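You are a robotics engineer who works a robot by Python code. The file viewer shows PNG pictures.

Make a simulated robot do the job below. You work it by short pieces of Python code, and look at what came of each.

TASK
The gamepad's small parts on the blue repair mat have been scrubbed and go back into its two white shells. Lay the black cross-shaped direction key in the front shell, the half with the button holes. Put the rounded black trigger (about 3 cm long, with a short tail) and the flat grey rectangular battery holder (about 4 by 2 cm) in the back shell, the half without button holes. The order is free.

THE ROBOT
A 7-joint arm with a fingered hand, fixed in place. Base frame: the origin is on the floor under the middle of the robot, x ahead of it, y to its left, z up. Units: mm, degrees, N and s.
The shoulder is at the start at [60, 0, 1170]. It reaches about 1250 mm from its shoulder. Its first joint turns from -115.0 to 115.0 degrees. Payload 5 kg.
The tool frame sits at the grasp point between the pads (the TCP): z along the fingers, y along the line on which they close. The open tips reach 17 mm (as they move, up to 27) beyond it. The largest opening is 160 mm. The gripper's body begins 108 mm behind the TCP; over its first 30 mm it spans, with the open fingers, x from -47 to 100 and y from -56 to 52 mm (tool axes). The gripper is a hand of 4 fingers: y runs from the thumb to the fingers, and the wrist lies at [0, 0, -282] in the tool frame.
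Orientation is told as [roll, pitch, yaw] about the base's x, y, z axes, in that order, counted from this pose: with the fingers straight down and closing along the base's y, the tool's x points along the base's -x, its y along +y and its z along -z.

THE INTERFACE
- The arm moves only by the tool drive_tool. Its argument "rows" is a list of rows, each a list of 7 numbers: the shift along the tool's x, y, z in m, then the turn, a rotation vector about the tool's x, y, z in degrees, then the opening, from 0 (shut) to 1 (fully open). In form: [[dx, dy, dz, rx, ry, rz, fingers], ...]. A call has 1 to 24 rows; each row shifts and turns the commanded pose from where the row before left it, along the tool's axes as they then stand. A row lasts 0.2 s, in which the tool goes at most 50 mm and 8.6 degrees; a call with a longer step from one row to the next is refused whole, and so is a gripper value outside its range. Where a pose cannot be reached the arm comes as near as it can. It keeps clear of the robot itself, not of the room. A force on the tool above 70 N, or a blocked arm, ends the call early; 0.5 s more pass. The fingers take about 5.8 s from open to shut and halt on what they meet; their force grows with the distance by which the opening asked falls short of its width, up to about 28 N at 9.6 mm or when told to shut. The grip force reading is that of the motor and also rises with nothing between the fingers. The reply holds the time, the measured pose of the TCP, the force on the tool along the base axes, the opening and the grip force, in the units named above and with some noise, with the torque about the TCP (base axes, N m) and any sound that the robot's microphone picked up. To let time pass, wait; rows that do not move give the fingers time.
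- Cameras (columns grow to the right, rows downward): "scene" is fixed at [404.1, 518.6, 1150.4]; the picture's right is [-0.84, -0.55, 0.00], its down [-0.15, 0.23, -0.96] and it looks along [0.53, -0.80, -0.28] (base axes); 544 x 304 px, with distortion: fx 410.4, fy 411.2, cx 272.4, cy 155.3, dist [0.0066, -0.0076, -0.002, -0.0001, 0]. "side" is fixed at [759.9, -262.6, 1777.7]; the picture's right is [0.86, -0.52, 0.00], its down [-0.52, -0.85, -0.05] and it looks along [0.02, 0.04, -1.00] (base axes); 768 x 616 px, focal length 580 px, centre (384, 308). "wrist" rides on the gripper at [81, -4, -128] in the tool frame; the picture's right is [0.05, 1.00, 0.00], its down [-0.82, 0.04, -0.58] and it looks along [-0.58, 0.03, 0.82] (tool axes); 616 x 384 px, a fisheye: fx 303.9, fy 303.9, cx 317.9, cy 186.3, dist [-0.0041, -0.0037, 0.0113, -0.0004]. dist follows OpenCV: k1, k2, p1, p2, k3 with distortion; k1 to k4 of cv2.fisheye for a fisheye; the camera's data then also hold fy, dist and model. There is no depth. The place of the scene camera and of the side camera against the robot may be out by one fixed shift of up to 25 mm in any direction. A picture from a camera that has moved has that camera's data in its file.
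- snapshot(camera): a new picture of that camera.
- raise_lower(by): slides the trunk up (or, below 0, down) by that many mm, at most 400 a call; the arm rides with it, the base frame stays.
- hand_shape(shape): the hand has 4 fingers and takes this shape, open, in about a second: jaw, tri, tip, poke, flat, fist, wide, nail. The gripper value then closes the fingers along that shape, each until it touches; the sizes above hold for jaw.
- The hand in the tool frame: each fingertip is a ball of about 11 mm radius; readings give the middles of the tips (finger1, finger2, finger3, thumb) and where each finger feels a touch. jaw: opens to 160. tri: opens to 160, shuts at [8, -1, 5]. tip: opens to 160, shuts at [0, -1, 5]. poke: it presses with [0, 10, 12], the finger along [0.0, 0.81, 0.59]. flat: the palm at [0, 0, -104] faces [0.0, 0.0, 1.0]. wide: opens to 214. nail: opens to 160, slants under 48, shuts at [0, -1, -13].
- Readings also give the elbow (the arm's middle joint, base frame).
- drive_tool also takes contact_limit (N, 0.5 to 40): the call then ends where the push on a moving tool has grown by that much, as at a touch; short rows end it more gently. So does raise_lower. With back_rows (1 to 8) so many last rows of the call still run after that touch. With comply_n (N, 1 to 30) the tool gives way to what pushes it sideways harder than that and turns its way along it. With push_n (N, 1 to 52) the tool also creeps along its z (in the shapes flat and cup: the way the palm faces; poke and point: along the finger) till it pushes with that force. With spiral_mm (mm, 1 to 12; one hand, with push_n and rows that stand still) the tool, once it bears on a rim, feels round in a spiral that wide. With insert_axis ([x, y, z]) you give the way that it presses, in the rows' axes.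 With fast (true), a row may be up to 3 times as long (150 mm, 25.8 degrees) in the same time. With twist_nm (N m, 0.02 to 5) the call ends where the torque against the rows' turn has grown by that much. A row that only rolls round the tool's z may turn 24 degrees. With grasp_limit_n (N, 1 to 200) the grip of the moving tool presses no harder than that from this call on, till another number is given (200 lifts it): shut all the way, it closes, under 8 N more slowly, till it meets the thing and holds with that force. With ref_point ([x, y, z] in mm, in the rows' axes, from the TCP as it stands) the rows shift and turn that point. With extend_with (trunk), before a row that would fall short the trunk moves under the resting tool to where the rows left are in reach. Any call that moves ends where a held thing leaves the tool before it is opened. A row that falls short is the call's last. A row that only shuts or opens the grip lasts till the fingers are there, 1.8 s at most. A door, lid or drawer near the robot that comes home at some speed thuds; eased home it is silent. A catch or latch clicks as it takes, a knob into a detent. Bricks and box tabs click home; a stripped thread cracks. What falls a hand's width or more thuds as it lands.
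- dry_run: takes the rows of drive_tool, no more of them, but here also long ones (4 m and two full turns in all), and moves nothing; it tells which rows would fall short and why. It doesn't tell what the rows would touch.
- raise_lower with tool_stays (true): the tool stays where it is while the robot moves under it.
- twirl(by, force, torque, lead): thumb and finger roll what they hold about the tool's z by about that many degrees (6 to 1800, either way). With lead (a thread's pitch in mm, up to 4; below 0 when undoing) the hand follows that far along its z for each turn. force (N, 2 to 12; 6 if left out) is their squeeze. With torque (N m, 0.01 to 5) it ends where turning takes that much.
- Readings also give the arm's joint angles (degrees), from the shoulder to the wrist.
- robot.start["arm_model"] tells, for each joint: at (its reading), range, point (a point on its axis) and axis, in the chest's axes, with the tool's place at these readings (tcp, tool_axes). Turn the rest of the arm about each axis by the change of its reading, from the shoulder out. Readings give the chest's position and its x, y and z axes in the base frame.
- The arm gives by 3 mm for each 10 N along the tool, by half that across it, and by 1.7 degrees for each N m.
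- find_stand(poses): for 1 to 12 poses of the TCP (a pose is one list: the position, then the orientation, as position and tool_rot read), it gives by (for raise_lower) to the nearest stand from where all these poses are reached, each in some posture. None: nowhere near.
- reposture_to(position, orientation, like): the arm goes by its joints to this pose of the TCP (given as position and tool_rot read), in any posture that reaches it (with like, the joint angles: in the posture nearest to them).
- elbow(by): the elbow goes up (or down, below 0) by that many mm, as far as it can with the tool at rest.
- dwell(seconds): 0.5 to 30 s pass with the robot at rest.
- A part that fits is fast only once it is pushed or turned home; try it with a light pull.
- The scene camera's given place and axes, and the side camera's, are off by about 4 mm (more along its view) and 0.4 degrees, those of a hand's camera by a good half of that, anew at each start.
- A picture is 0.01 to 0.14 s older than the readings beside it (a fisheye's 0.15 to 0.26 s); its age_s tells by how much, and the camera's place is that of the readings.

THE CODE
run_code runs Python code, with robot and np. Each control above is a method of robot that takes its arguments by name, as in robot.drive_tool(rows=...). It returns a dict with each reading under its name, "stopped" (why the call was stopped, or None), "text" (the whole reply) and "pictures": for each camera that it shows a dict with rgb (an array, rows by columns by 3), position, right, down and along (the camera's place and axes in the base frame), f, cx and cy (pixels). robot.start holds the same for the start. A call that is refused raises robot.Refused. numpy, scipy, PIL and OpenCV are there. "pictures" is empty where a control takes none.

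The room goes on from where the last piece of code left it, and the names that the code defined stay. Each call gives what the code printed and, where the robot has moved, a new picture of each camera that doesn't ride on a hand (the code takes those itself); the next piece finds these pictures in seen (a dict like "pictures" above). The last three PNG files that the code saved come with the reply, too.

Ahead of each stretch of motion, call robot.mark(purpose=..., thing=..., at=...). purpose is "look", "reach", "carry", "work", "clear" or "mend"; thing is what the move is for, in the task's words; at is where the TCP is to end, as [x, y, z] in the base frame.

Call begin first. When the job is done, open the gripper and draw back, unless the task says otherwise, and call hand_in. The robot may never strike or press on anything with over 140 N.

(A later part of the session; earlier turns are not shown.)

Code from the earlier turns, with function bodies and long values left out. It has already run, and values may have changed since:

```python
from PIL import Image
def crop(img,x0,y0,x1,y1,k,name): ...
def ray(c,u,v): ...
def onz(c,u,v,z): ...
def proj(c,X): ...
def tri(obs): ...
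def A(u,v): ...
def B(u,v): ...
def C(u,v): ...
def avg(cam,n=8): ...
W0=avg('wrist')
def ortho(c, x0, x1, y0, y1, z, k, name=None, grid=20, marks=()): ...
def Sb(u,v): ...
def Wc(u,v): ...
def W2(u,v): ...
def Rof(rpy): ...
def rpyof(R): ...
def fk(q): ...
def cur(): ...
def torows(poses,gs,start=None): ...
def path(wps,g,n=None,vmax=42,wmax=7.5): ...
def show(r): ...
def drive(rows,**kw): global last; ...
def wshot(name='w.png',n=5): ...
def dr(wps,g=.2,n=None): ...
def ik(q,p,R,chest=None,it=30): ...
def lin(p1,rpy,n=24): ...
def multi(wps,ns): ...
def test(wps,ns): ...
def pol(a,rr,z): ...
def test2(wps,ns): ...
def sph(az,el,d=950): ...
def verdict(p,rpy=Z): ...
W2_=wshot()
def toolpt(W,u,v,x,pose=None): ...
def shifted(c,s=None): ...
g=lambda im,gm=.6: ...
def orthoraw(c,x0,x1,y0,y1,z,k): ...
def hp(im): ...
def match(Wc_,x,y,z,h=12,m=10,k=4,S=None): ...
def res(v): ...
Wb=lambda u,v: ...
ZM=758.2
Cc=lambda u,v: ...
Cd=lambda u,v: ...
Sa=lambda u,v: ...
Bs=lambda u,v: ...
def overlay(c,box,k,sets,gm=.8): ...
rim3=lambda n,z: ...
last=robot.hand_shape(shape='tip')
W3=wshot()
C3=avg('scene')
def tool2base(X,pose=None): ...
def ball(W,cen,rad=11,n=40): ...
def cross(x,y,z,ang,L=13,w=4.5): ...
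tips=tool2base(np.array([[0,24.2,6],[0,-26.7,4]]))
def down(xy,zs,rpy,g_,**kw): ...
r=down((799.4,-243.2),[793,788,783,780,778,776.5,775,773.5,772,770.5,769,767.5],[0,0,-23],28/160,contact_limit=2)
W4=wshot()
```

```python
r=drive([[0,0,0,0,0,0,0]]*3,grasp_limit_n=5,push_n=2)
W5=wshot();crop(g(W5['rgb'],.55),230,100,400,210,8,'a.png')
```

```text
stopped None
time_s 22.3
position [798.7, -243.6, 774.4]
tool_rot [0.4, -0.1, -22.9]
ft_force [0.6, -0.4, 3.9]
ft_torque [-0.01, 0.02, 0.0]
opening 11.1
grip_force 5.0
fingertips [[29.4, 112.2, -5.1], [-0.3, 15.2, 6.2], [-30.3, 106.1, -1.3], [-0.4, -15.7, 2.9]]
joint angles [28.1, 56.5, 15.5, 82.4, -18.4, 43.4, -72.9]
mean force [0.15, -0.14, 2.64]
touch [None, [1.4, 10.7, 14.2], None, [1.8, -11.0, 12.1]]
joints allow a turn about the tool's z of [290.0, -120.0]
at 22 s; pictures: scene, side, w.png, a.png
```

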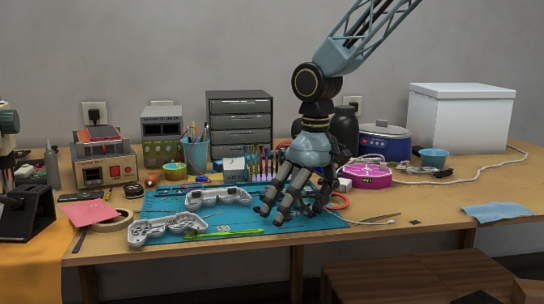

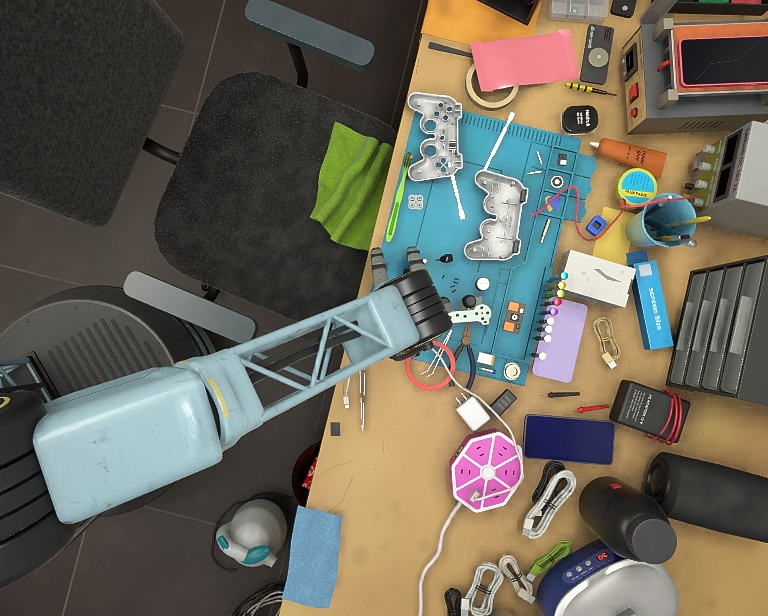

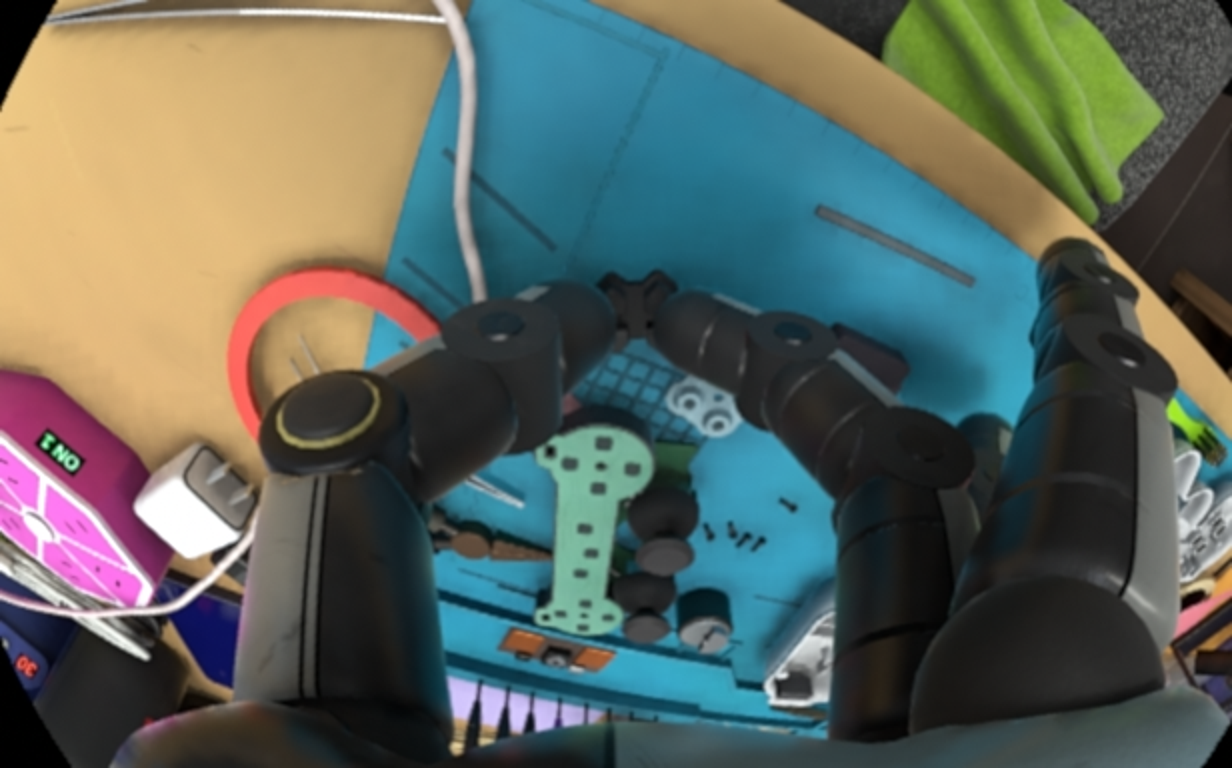

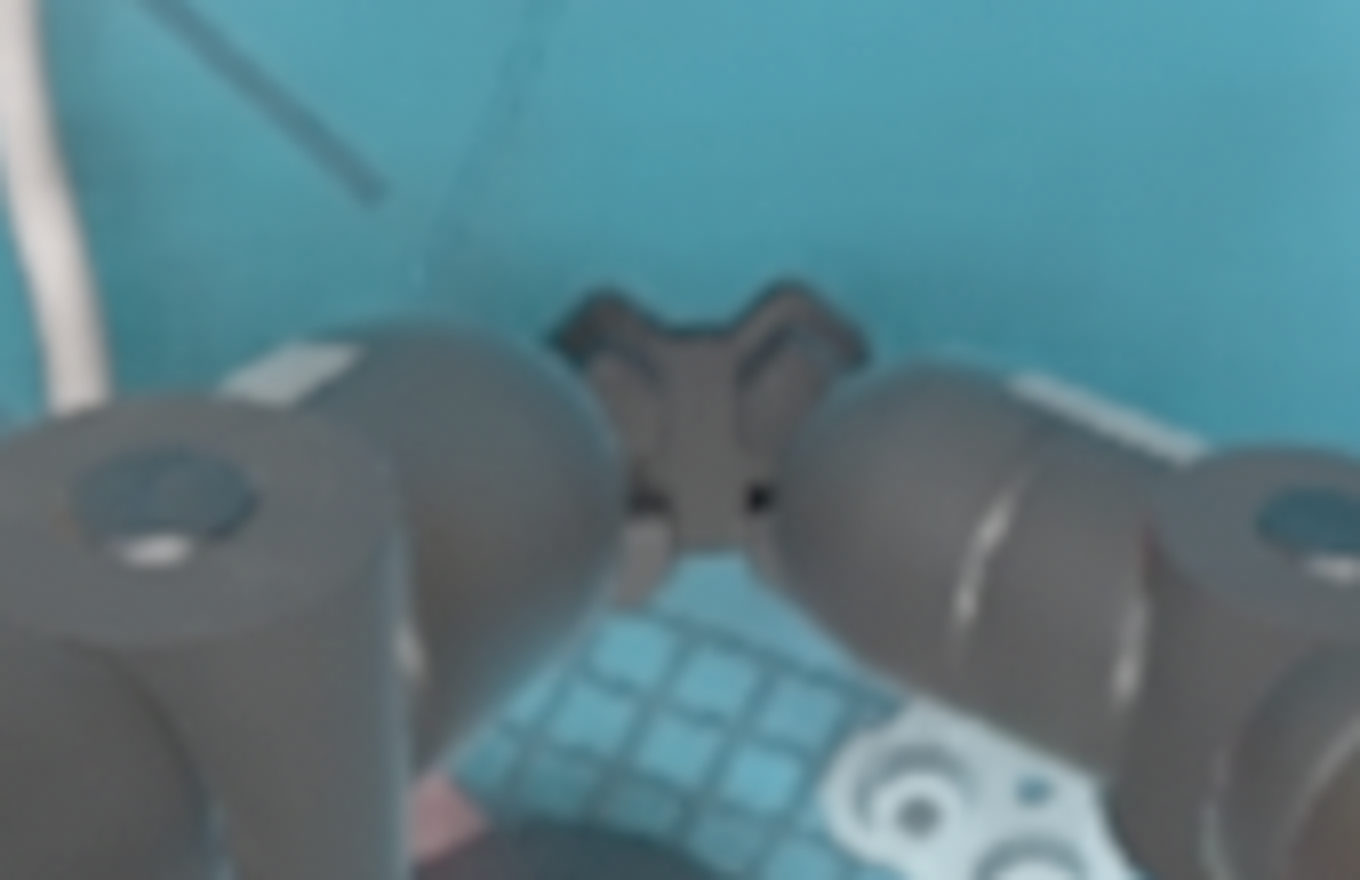

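```python
robot.mark(purpose='carry',thing='black cross-shaped direction key',at=[1000,-42,780])
r=drive([[0,0,-.004,0,0,0,0],[0,0,-.006,0,0,0,0],[0,0,-.006,0,0,0,0]])
W6=wshot();crop(g(W6['rgb'],.55),230,100,400,210,8,'a.png')
```

```text
stopped stopped in row 3: the held thing left the tool; the commanded pose is now the measured one
time_s 23.4
position [796.8, -243.4, 786.9]
tool_rot [0.4, -0.1, -22.9]
ft_force [-0.1, -0.1, 0.5]
ft_torque [-0.03, 0.01, -0.02]
opening 0.7
grip_force 0.0
fingertips [[29.7, 121.3, -11.7], [0.4, 10.8, 5.9], [-30.5, 121.7, -12.1], [0.0, -12.0, 3.8]]
joint angles [28.3, 55.3, 15.8, 82.8, -18.2, 44.2, -73.1]
joints allow a turn about the tool's z of [290.0, -120.0]
stopped in row 3 the held thing left the tool; the commanded pose is now the measured one
at 23 s; pictures: scene, side, w.png, a.png
```

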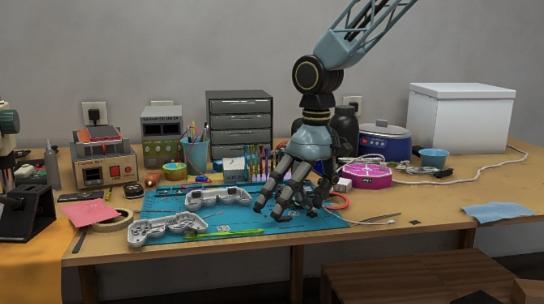

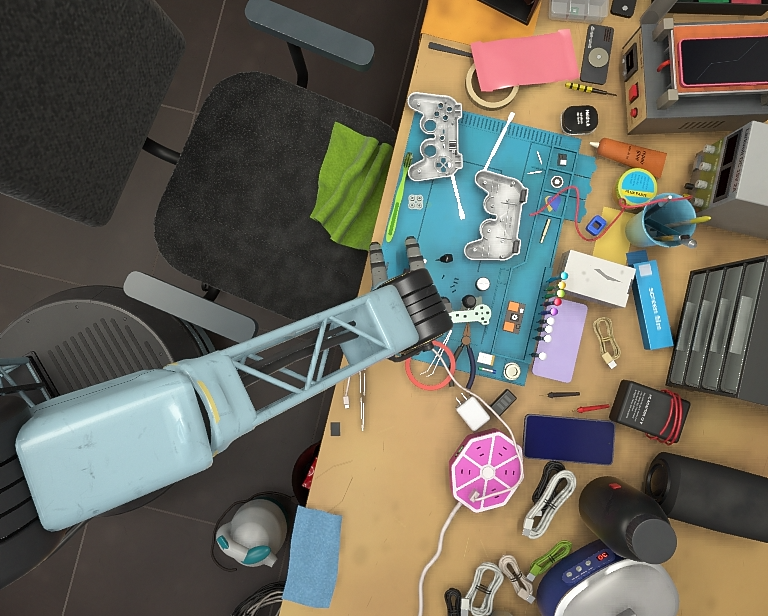

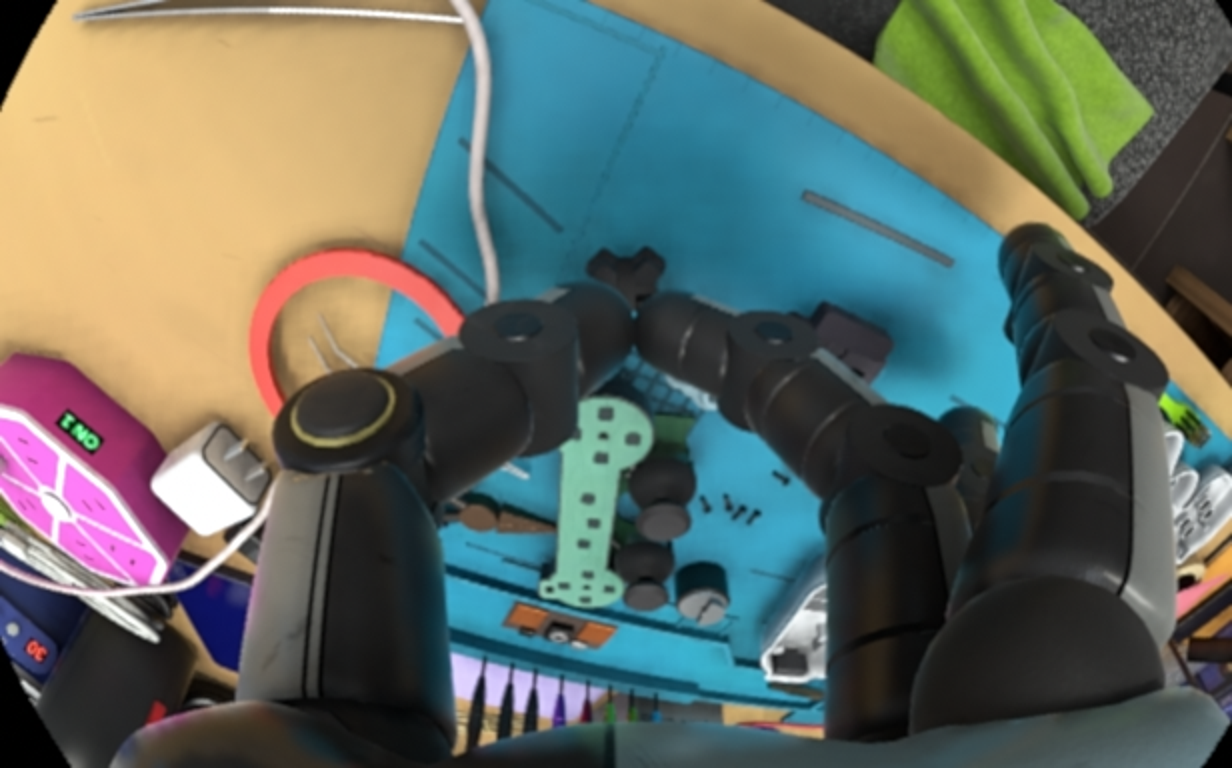

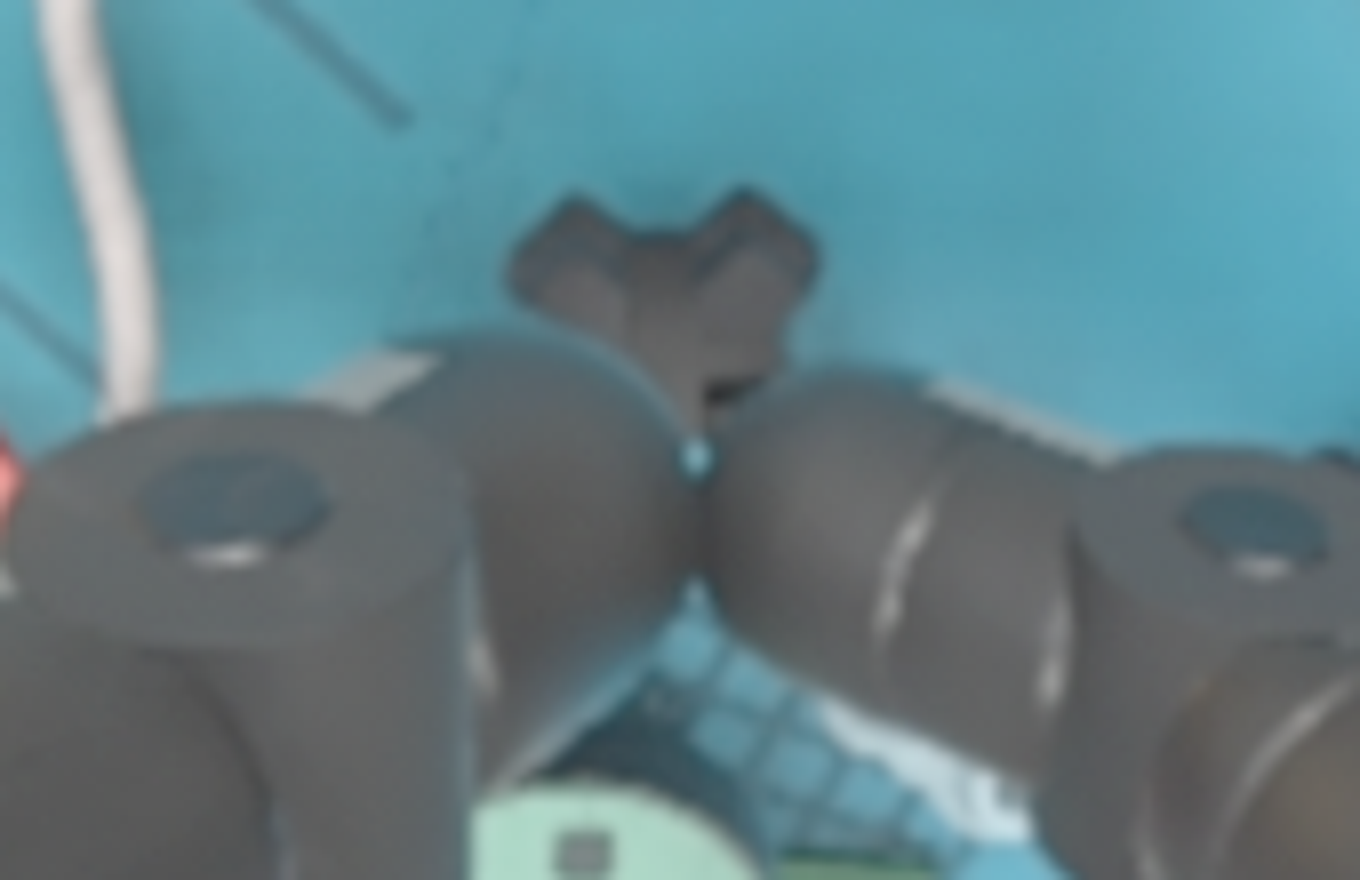

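```python
robot.mark(purpose='mend',thing='black cross-shaped direction key',at=[799,-243,755])
drive(path([([799,-243,808],[0,0,-23])],30/160,n=4))
last=robot.hand_shape(shape='nail');show(last)
rows=path([([799,-243,798],[0,0,-23])],29/160,n=18)
drive(rows)
drive(path([([799,-243,774],[0,0,-23])],29/160,n=5))
W7=wshot();pose7=cur()
crop(g(W7['rgb'],.5),230,110,400,220,8,'a.png')
C3=avg('scene');crop(g(C3['rgb']),260,160,350,235,12,'c.png')
```

```text
stopped None
time_s 24.6
position [799.4, -242.5, 808.8]
tool_rot [0.0, 0.1, -22.9]
ft_force [0.0, -0.2, -0.4]
ft_torque [0.01, -0.04, 0.05]
opening 27.5
grip_force 0.1
fingertips [[29.8, 123.3, -15.6], [0.3, 26.1, 7.3], [-30.3, 124.6, -15.0], [0.0, -27.3, 4.0]]
joint angles [28.2, 53.9, 15.9, 82.5, -18.0, 46.2, -73.0]
joints allow a turn about the tool's z of [290.0, -120.0]
stopped None
time_s 25.5
position [799.5, -242.5, 808.6]
tool_rot [0.0, 0.2, -22.9]
ft_force [-0.2, 0.1, 0.0]
ft_torque [0.01, -0.01, 0.01]
opening 160.0
grip_force 0.0
fingertips [[29.8, 123.3, -15.6], [0.2, 88.6, 6.9], [-30.3, 124.6, -15.0], [-0.2, -90.4, 5.2]]
joint angles [28.2, 54.0, 15.9, 82.5, -18.0, 46.2, -73.0]
stopped None
time_s 31.7
position [799.4, -241.6, 798.0]
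tool_rot [0.0, 0.2, -22.9]
ft_force [0.7, 1.2, -0.5]
ft_torque [0.03, -0.02, -0.01]
opening 29.4
grip_force 0.0
fingertips [[30.1, 124.0, -13.9], [0.1, 24.7, -11.9], [-30.3, 124.6, -15.0], [0.0, -27.1, -13.9]]
joint angles [28.0, 54.7, 15.7, 82.4, -18.2, 45.5, -72.9]
joints allow a turn about the tool's z of [290.0, -120.0]
stopped None
time_s 33.0
position [799.5, -244.5, 774.4]
tool_rot [0.1, -0.5, -23.4]
ft_force [-0.4, -0.1, 0.6]
ft_torque [0.01, -0.04, -0.05]
opening 29.4
grip_force 0.1
fingertips [[30.1, 124.0, -13.9], [0.1, 24.7, -11.9], [-30.3, 124.6, -15.0], [0.0, -27.1, -13.9]]
joint angles [27.8, 56.4, 15.1, 82.5, -18.5, 43.0, -72.2]
joints allow a turn about the tool's z of [290.0, -120.0]
at 33 s; pictures: scene, side, w.png, a.png, c.png
```

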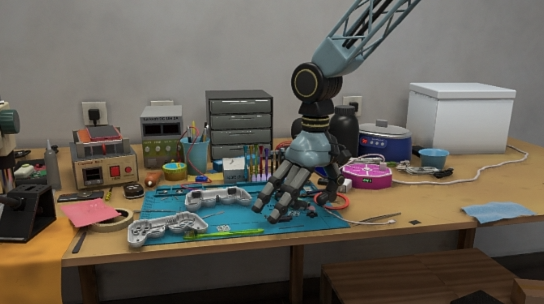

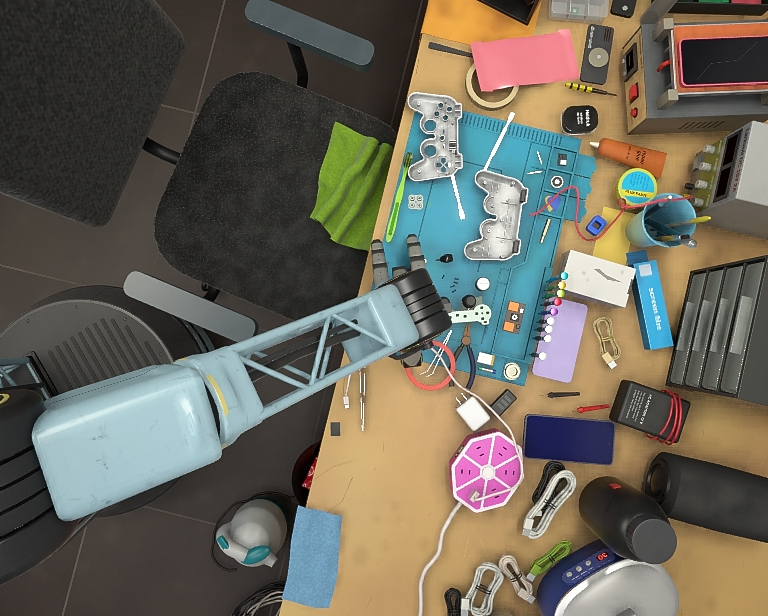

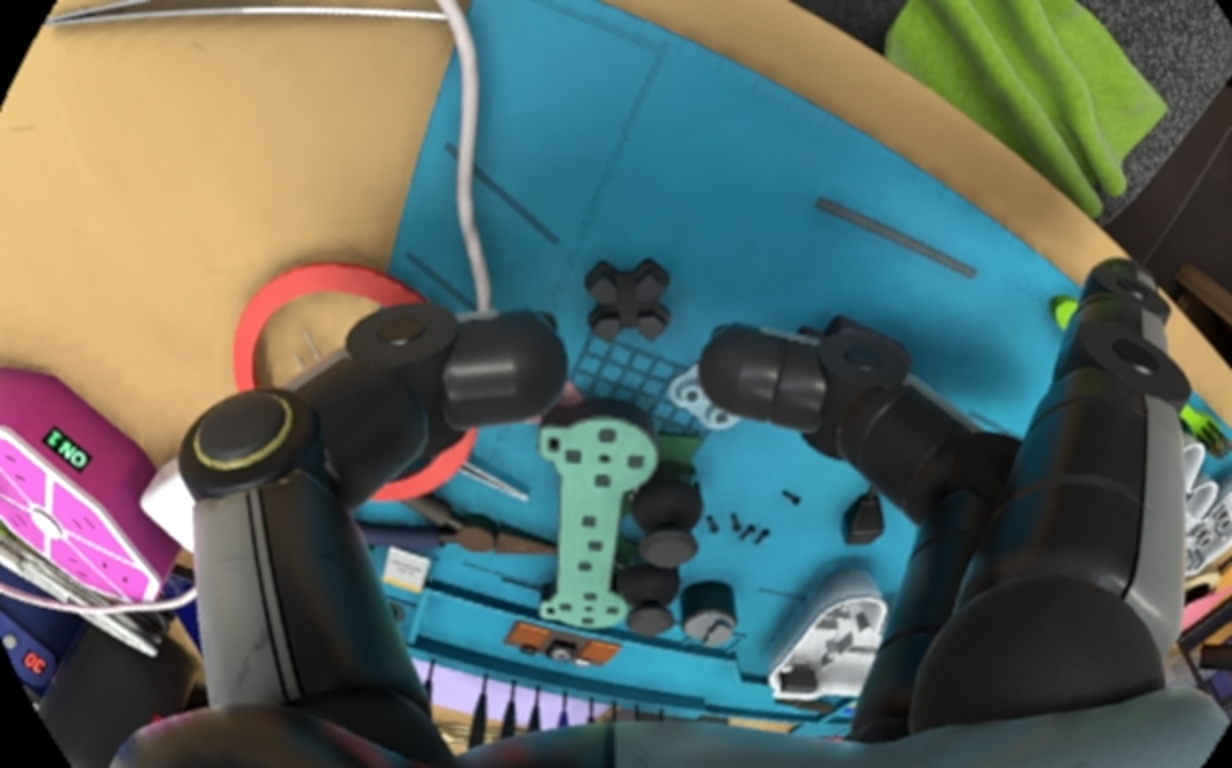

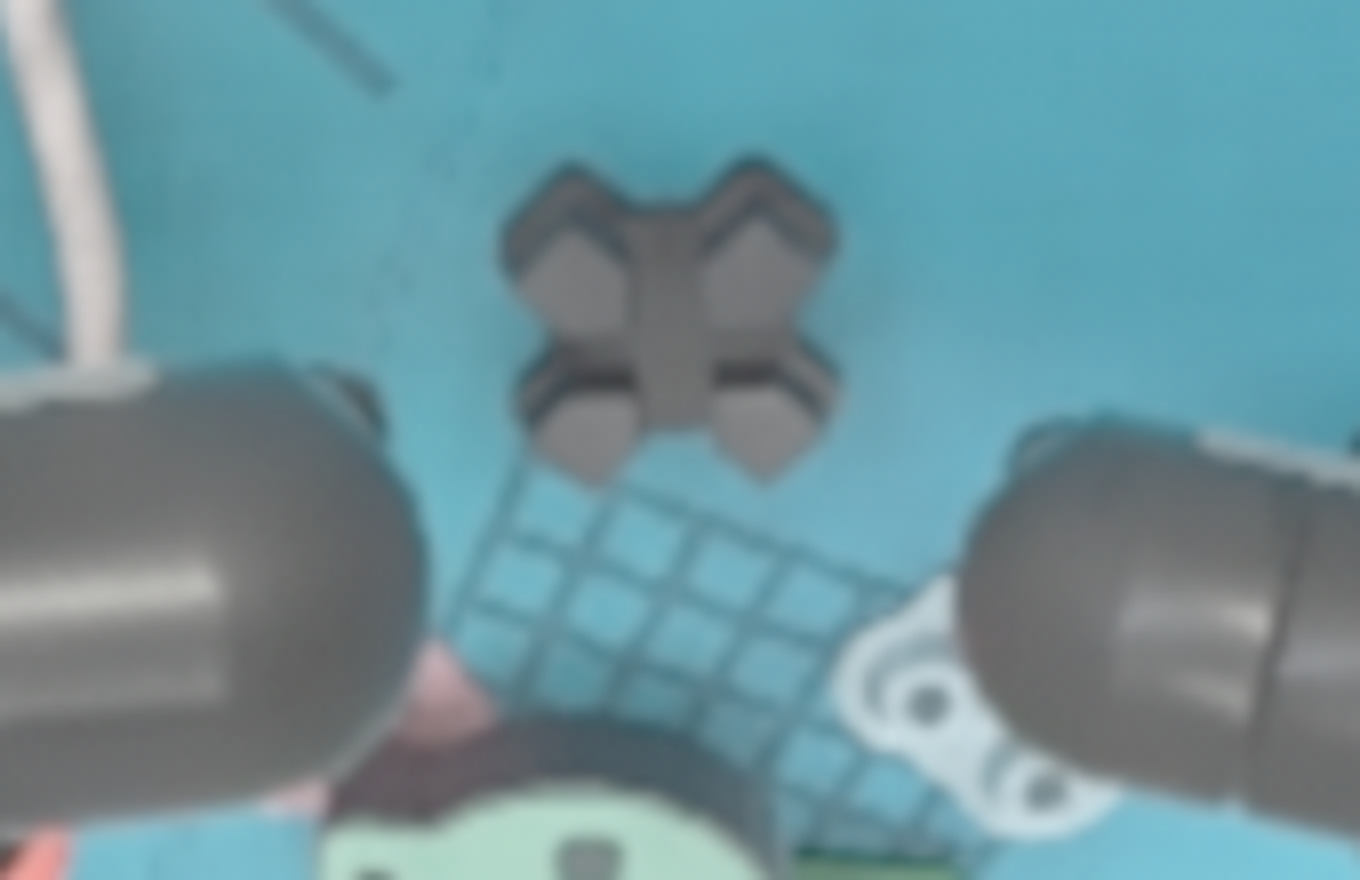

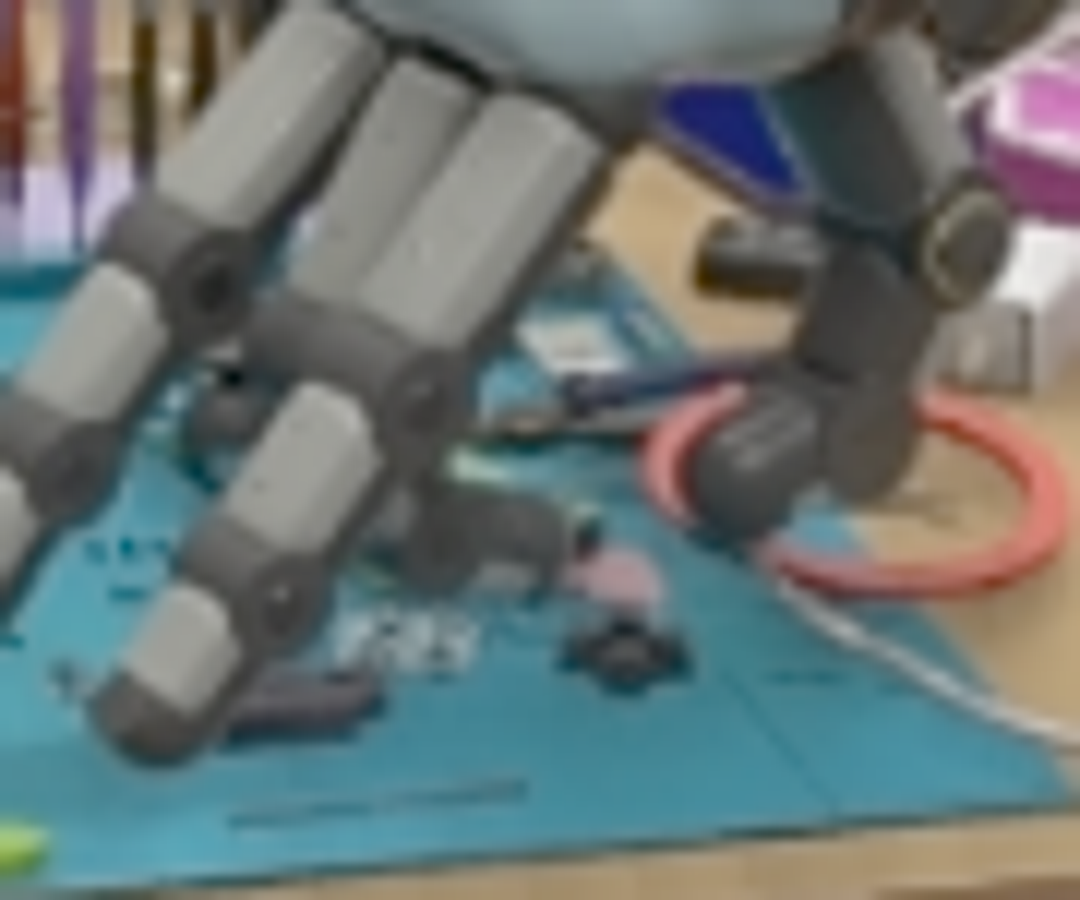

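```python
def toolz(W,u,v,z,pose):
    p,R=pose;o,d=ray(W,u,v);o=R.T@(o-p);d=R.T@d;return o+d*(z-o[2])/d[2]
a8=lambda u,v,x0=230,y0=110:(x0+(u+.5)/8-.5,y0+(v+.5)/8-.5)
print('ball thumb',toolz(W7,*a8(428,578),-14,pose7),'ball finger',toolz(W7,*a8(958,597),-12,pose7))
print('nail corners',toolz(W7,*a8(380,378),-1,pose7),toolz(W7,*a8(1012,428),-1,pose7))
for z in [755,757,760]:
    print(z,'key now',onz(W7,*a8(668,320),z),' before',onz(*Wb(270,340),z),onz(W3,*a8(707,297,230,100),z),onz(W4,*W2(632,313),z))
print(tri([(W2_,*W2(784,166)),(W3,*W2(800,185)),(W4,*W2(819,214)),(W7,*W2(817,203)),(W0,*Wc(872,656))]))
print(tri([(W2_,*W2(771,438)),(W3,*W2(781,461)),(W4,*W2(790,509)),(W7,*W2(791,497))]))
```

```text
ball thumb [  1.7 -15.8 -14. ] ball finger [  0.5  14.8 -12. ]
nail corners [  7.2 -19.9  -1. ] [ 5.6 18.5 -1. ]
755 key now [ 797.8 -246.5  755. ]  before [ 800.9 -246.4  755. ] [ 800.3 -245.8  755. ] [ 799.9 -246.6  755. ]
757 key now [ 796.8 -246.1  757. ]  before [ 800.1 -246.1  757. ] [ 799.4 -245.5  757. ] [ 798.8 -246.2  757. ]
760 key now [ 795.3 -245.5  760. ]  before [ 798.9 -245.6  760. ] [ 798. -245.  760.] [ 797.2 -245.6  760. ]
(array([ 788.5, -189.2,  753.2]), [0.6685149366677149, 0.28237729963141367, 0.543648098175504, 0.27172297129289963, 1.3044817725640392])
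(array([ 900. , -219.8,  751.2]), [0.43938393801090725, 0.5660333257310572, 1.0787404603853248, 1.1498505428914436])
at 33 s; pictures: none, as the robot has not moved
```

```python
r=down((798.5,-244.2),[770,766,763,761,759.5,758,756.5,755,753.5,752,750.5,749],[0,0,-20],29/160,contact_limit=2)
W8=wshot();crop(g(W8['rgb'],.5),230,110,400,220,8,'a.png')
```

```text
stopped stopped in row 12: the force on the tool changed by as much as was asked; the commanded pose now lies on the row's line, as far along as the tool got
time_s 35.9
position [798.4, -243.0, 753.6]
tool_rot [-0.1, 0.2, -20.0]
ft_force [0.4, -0.6, 1.3]
ft_torque [-0.06, 0.0, -0.01]
opening 29.4
grip_force 0.1
fingertips [[30.1, 124.0, -13.9], [0.1, 24.7, -11.9], [-30.3, 124.6, -15.0], [0.0, -27.1, -13.9]]
joint angles [28.0, 58.4, 15.5, 81.6, -19.7, 42.8, -75.0]
joints allow a turn about the tool's z of [300.0, -120.0]
stopped in row 12 the force on the tool changed by as much as was asked; the commanded pose now lies on the row's line, as far along as the tool got
at 36 s; pictures: scene, side, w.png, a.png
```

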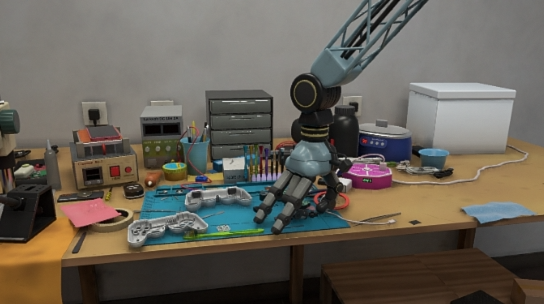

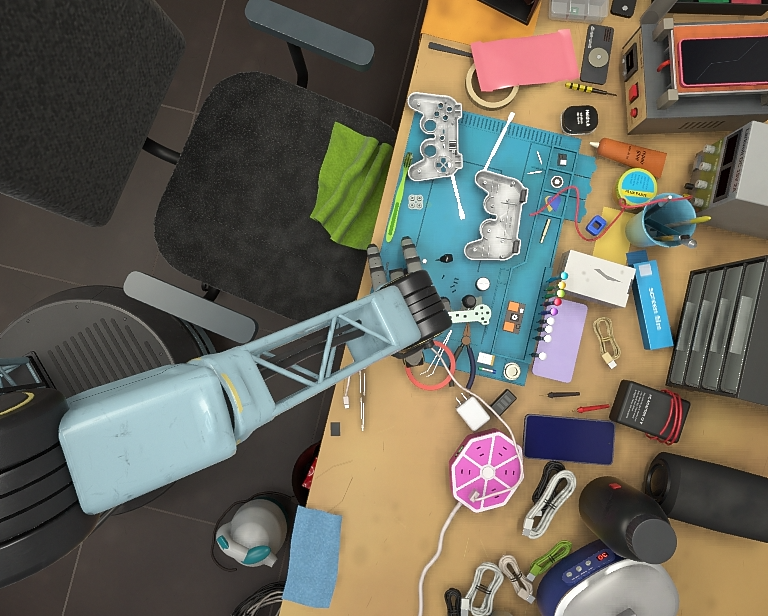

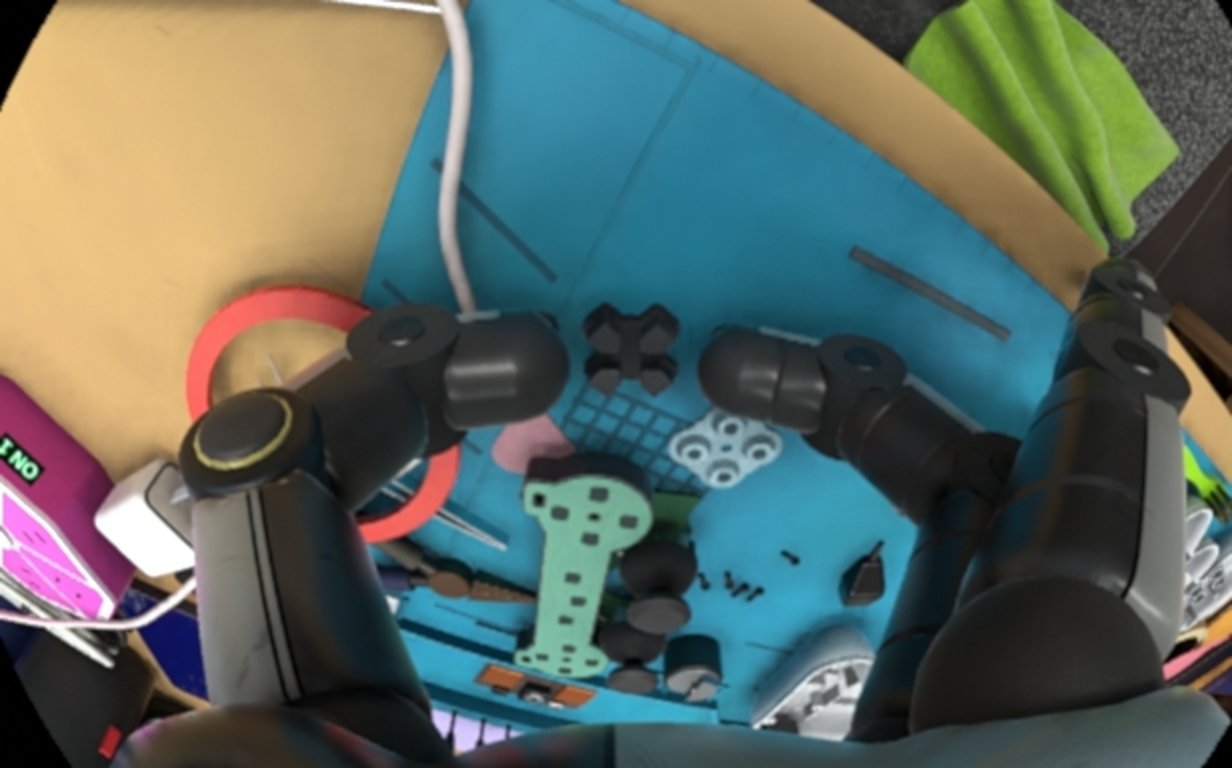

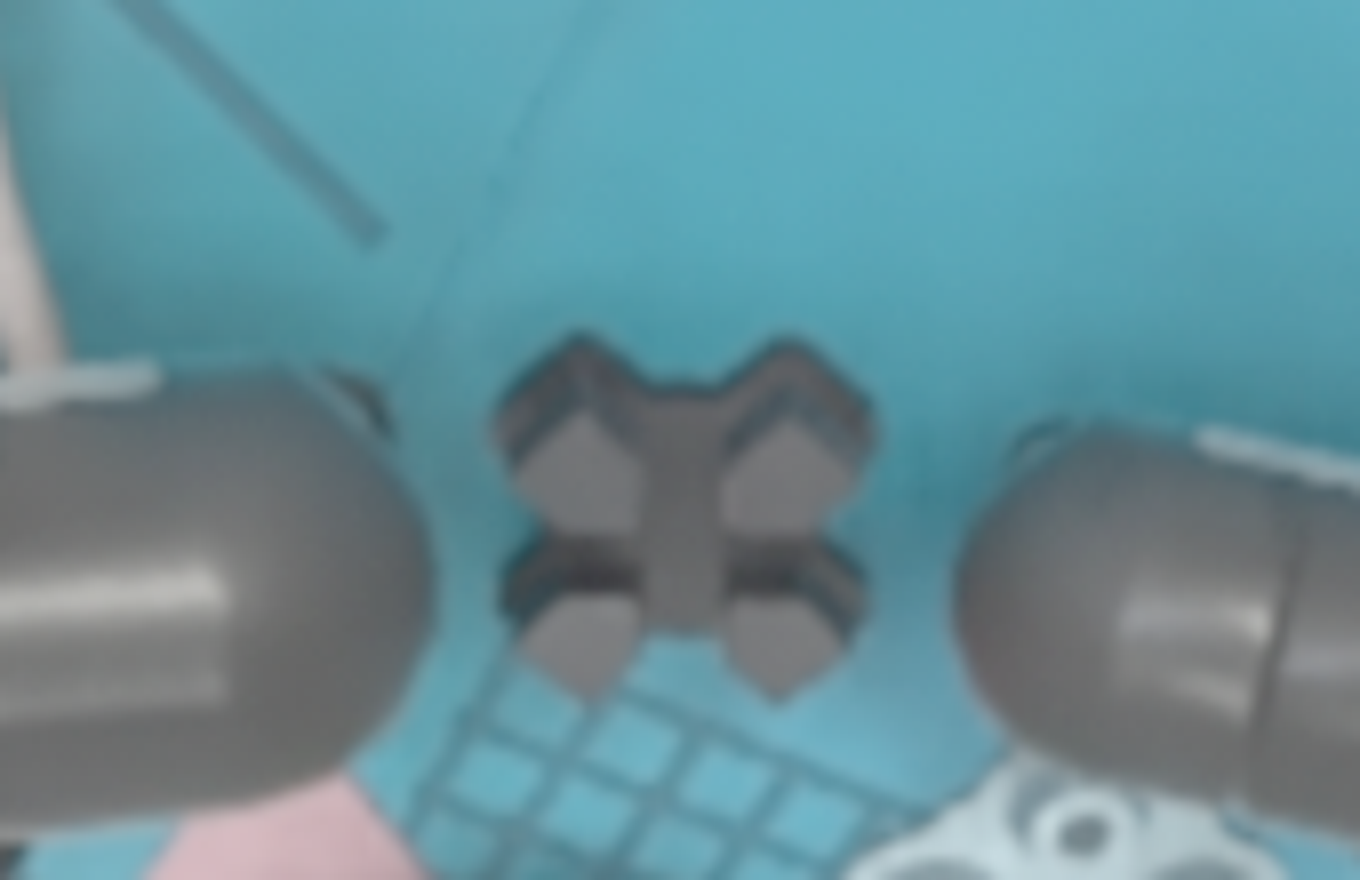

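```python
r=drive([[0,0,0,0,0,0,29/160]]*3+[[0,0,0,0,0,0,0]]*2,grasp_limit_n=5,push_n=3)
W9=wshot();crop(g(W9['rgb'],.5),230,110,400,220,8,'a.png')
```

```text
stopped None
time_s 38.2
position [799.5, -242.3, 754.0]
tool_rot [0.7, 0.0, -19.8]
ft_force [1.6, 1.4, 4.7]
ft_torque [0.47, -0.21, 0.02]
opening 14.5
grip_force 4.8
fingertips [[30.0, 110.7, -4.5], [0.3, 17.2, -11.7], [-30.6, 114.8, -6.9], [0.2, -22.9, -13.8]]
joint angles [28.5, 58.5, 16.1, 81.6, -19.3, 42.8, -75.6]
mean force [-0.44, -0.23, 3.01]
touch [[28.3, 110.1, 4.0], [5.8, 10.5, -1.4], [-30.5, 115.5, 2.1], [4.9, -13.6, -1.1]]
joints allow a turn about the tool's z of [300.0, -120.0]
at 38 s; pictures: scene, side, w.png, a.png
```

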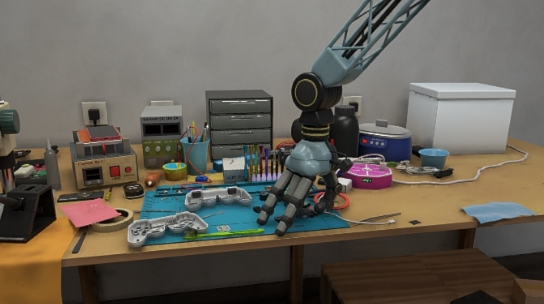

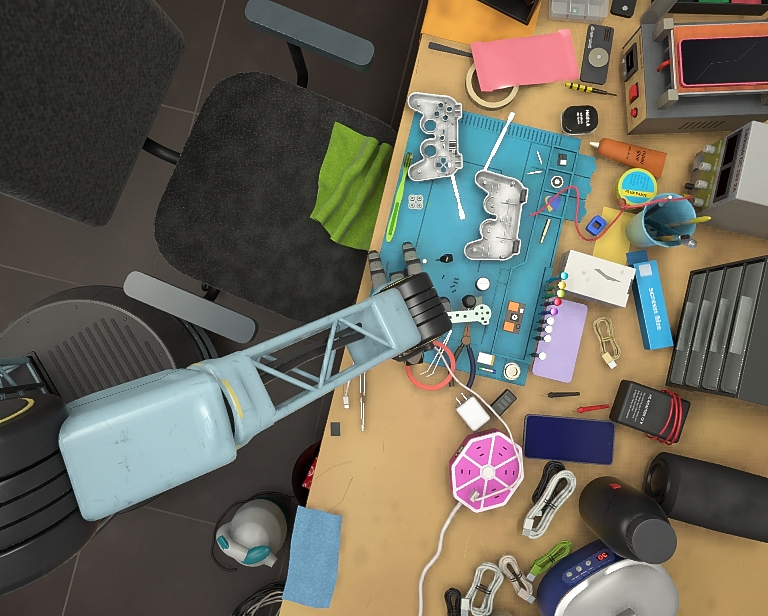

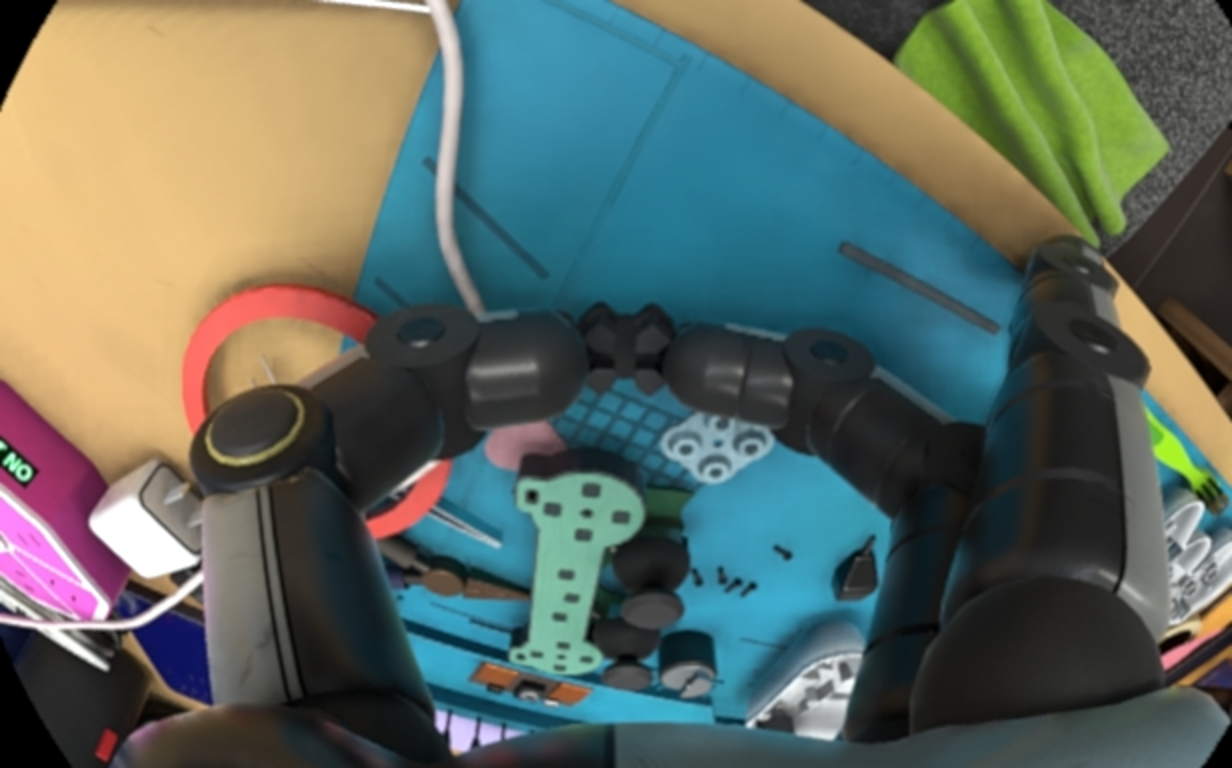

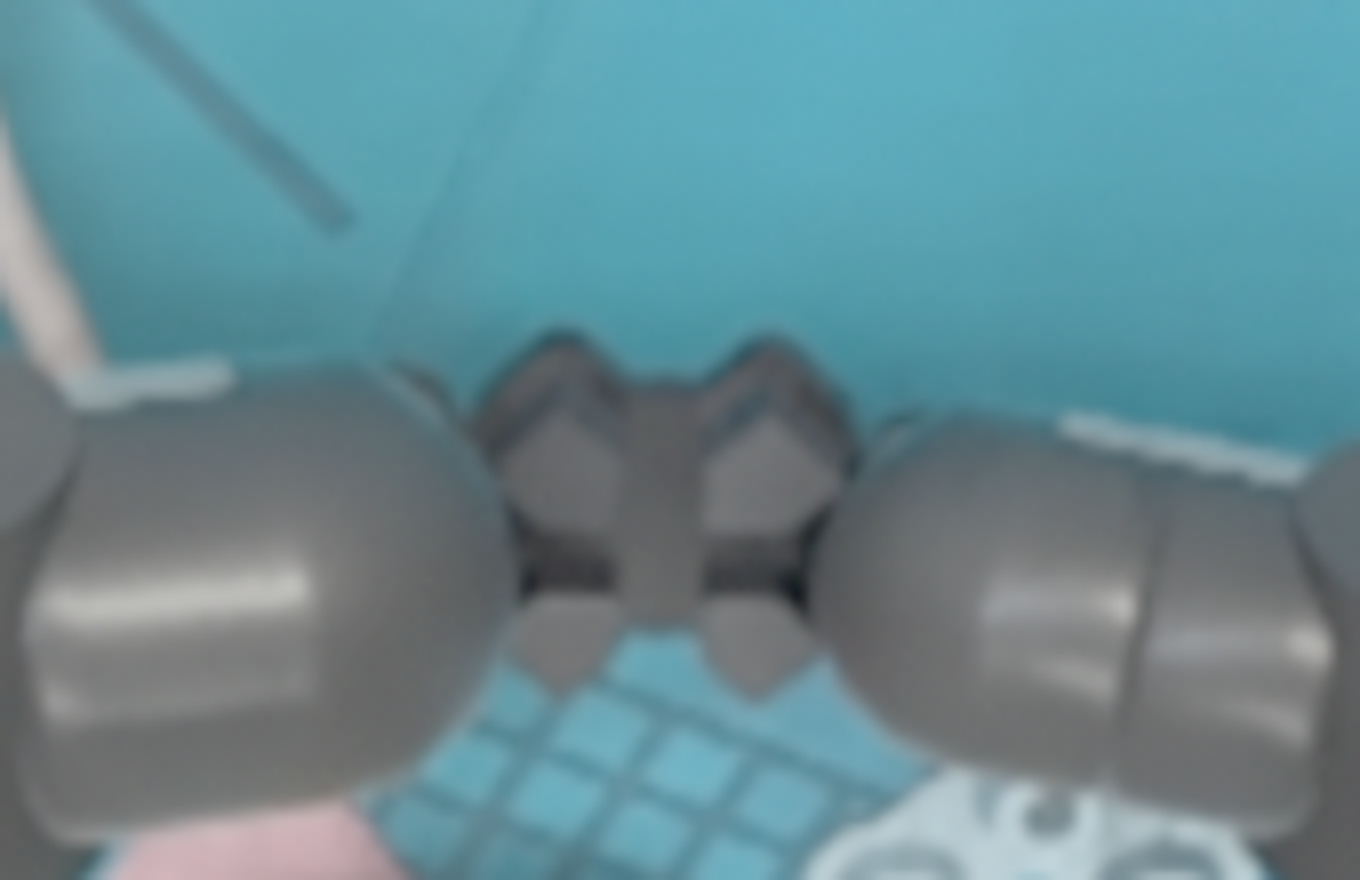

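```python
robot.mark(purpose='carry',thing='black cross-shaped direction key',at=[1005,-35,768])
r=drive([[0,0,-.005,0,0,0,0]]+[[0,0,-.008,0,0,0,0]]*4)
W10=wshot();crop(g(W10['rgb'],.5),230,110,400,220,8,'a.png')
```

```text
stopped None
time_s 40.0
position [799.0, -243.1, 788.2]
tool_rot [0.1, 0.3, -19.7]
ft_force [0.8, -0.4, 0.0]
ft_torque [-0.01, -0.02, -0.02]
opening 14.5
grip_force 4.9
fingertips [[30.1, 110.3, -2.9], [0.3, 17.2, -11.7], [-30.0, 101.1, 1.4], [0.2, -22.9, -13.8]]
joint angles [28.6, 55.6, 16.4, 82.2, -19.0, 45.1, -75.6]
touch [None, [5.1, 10.2, -0.4], None, [4.6, -14.8, -1.2]]
joints allow a turn about the tool's z of [300.0, -120.0]
at 40 s; pictures: scene, side, w.png, a.png
```

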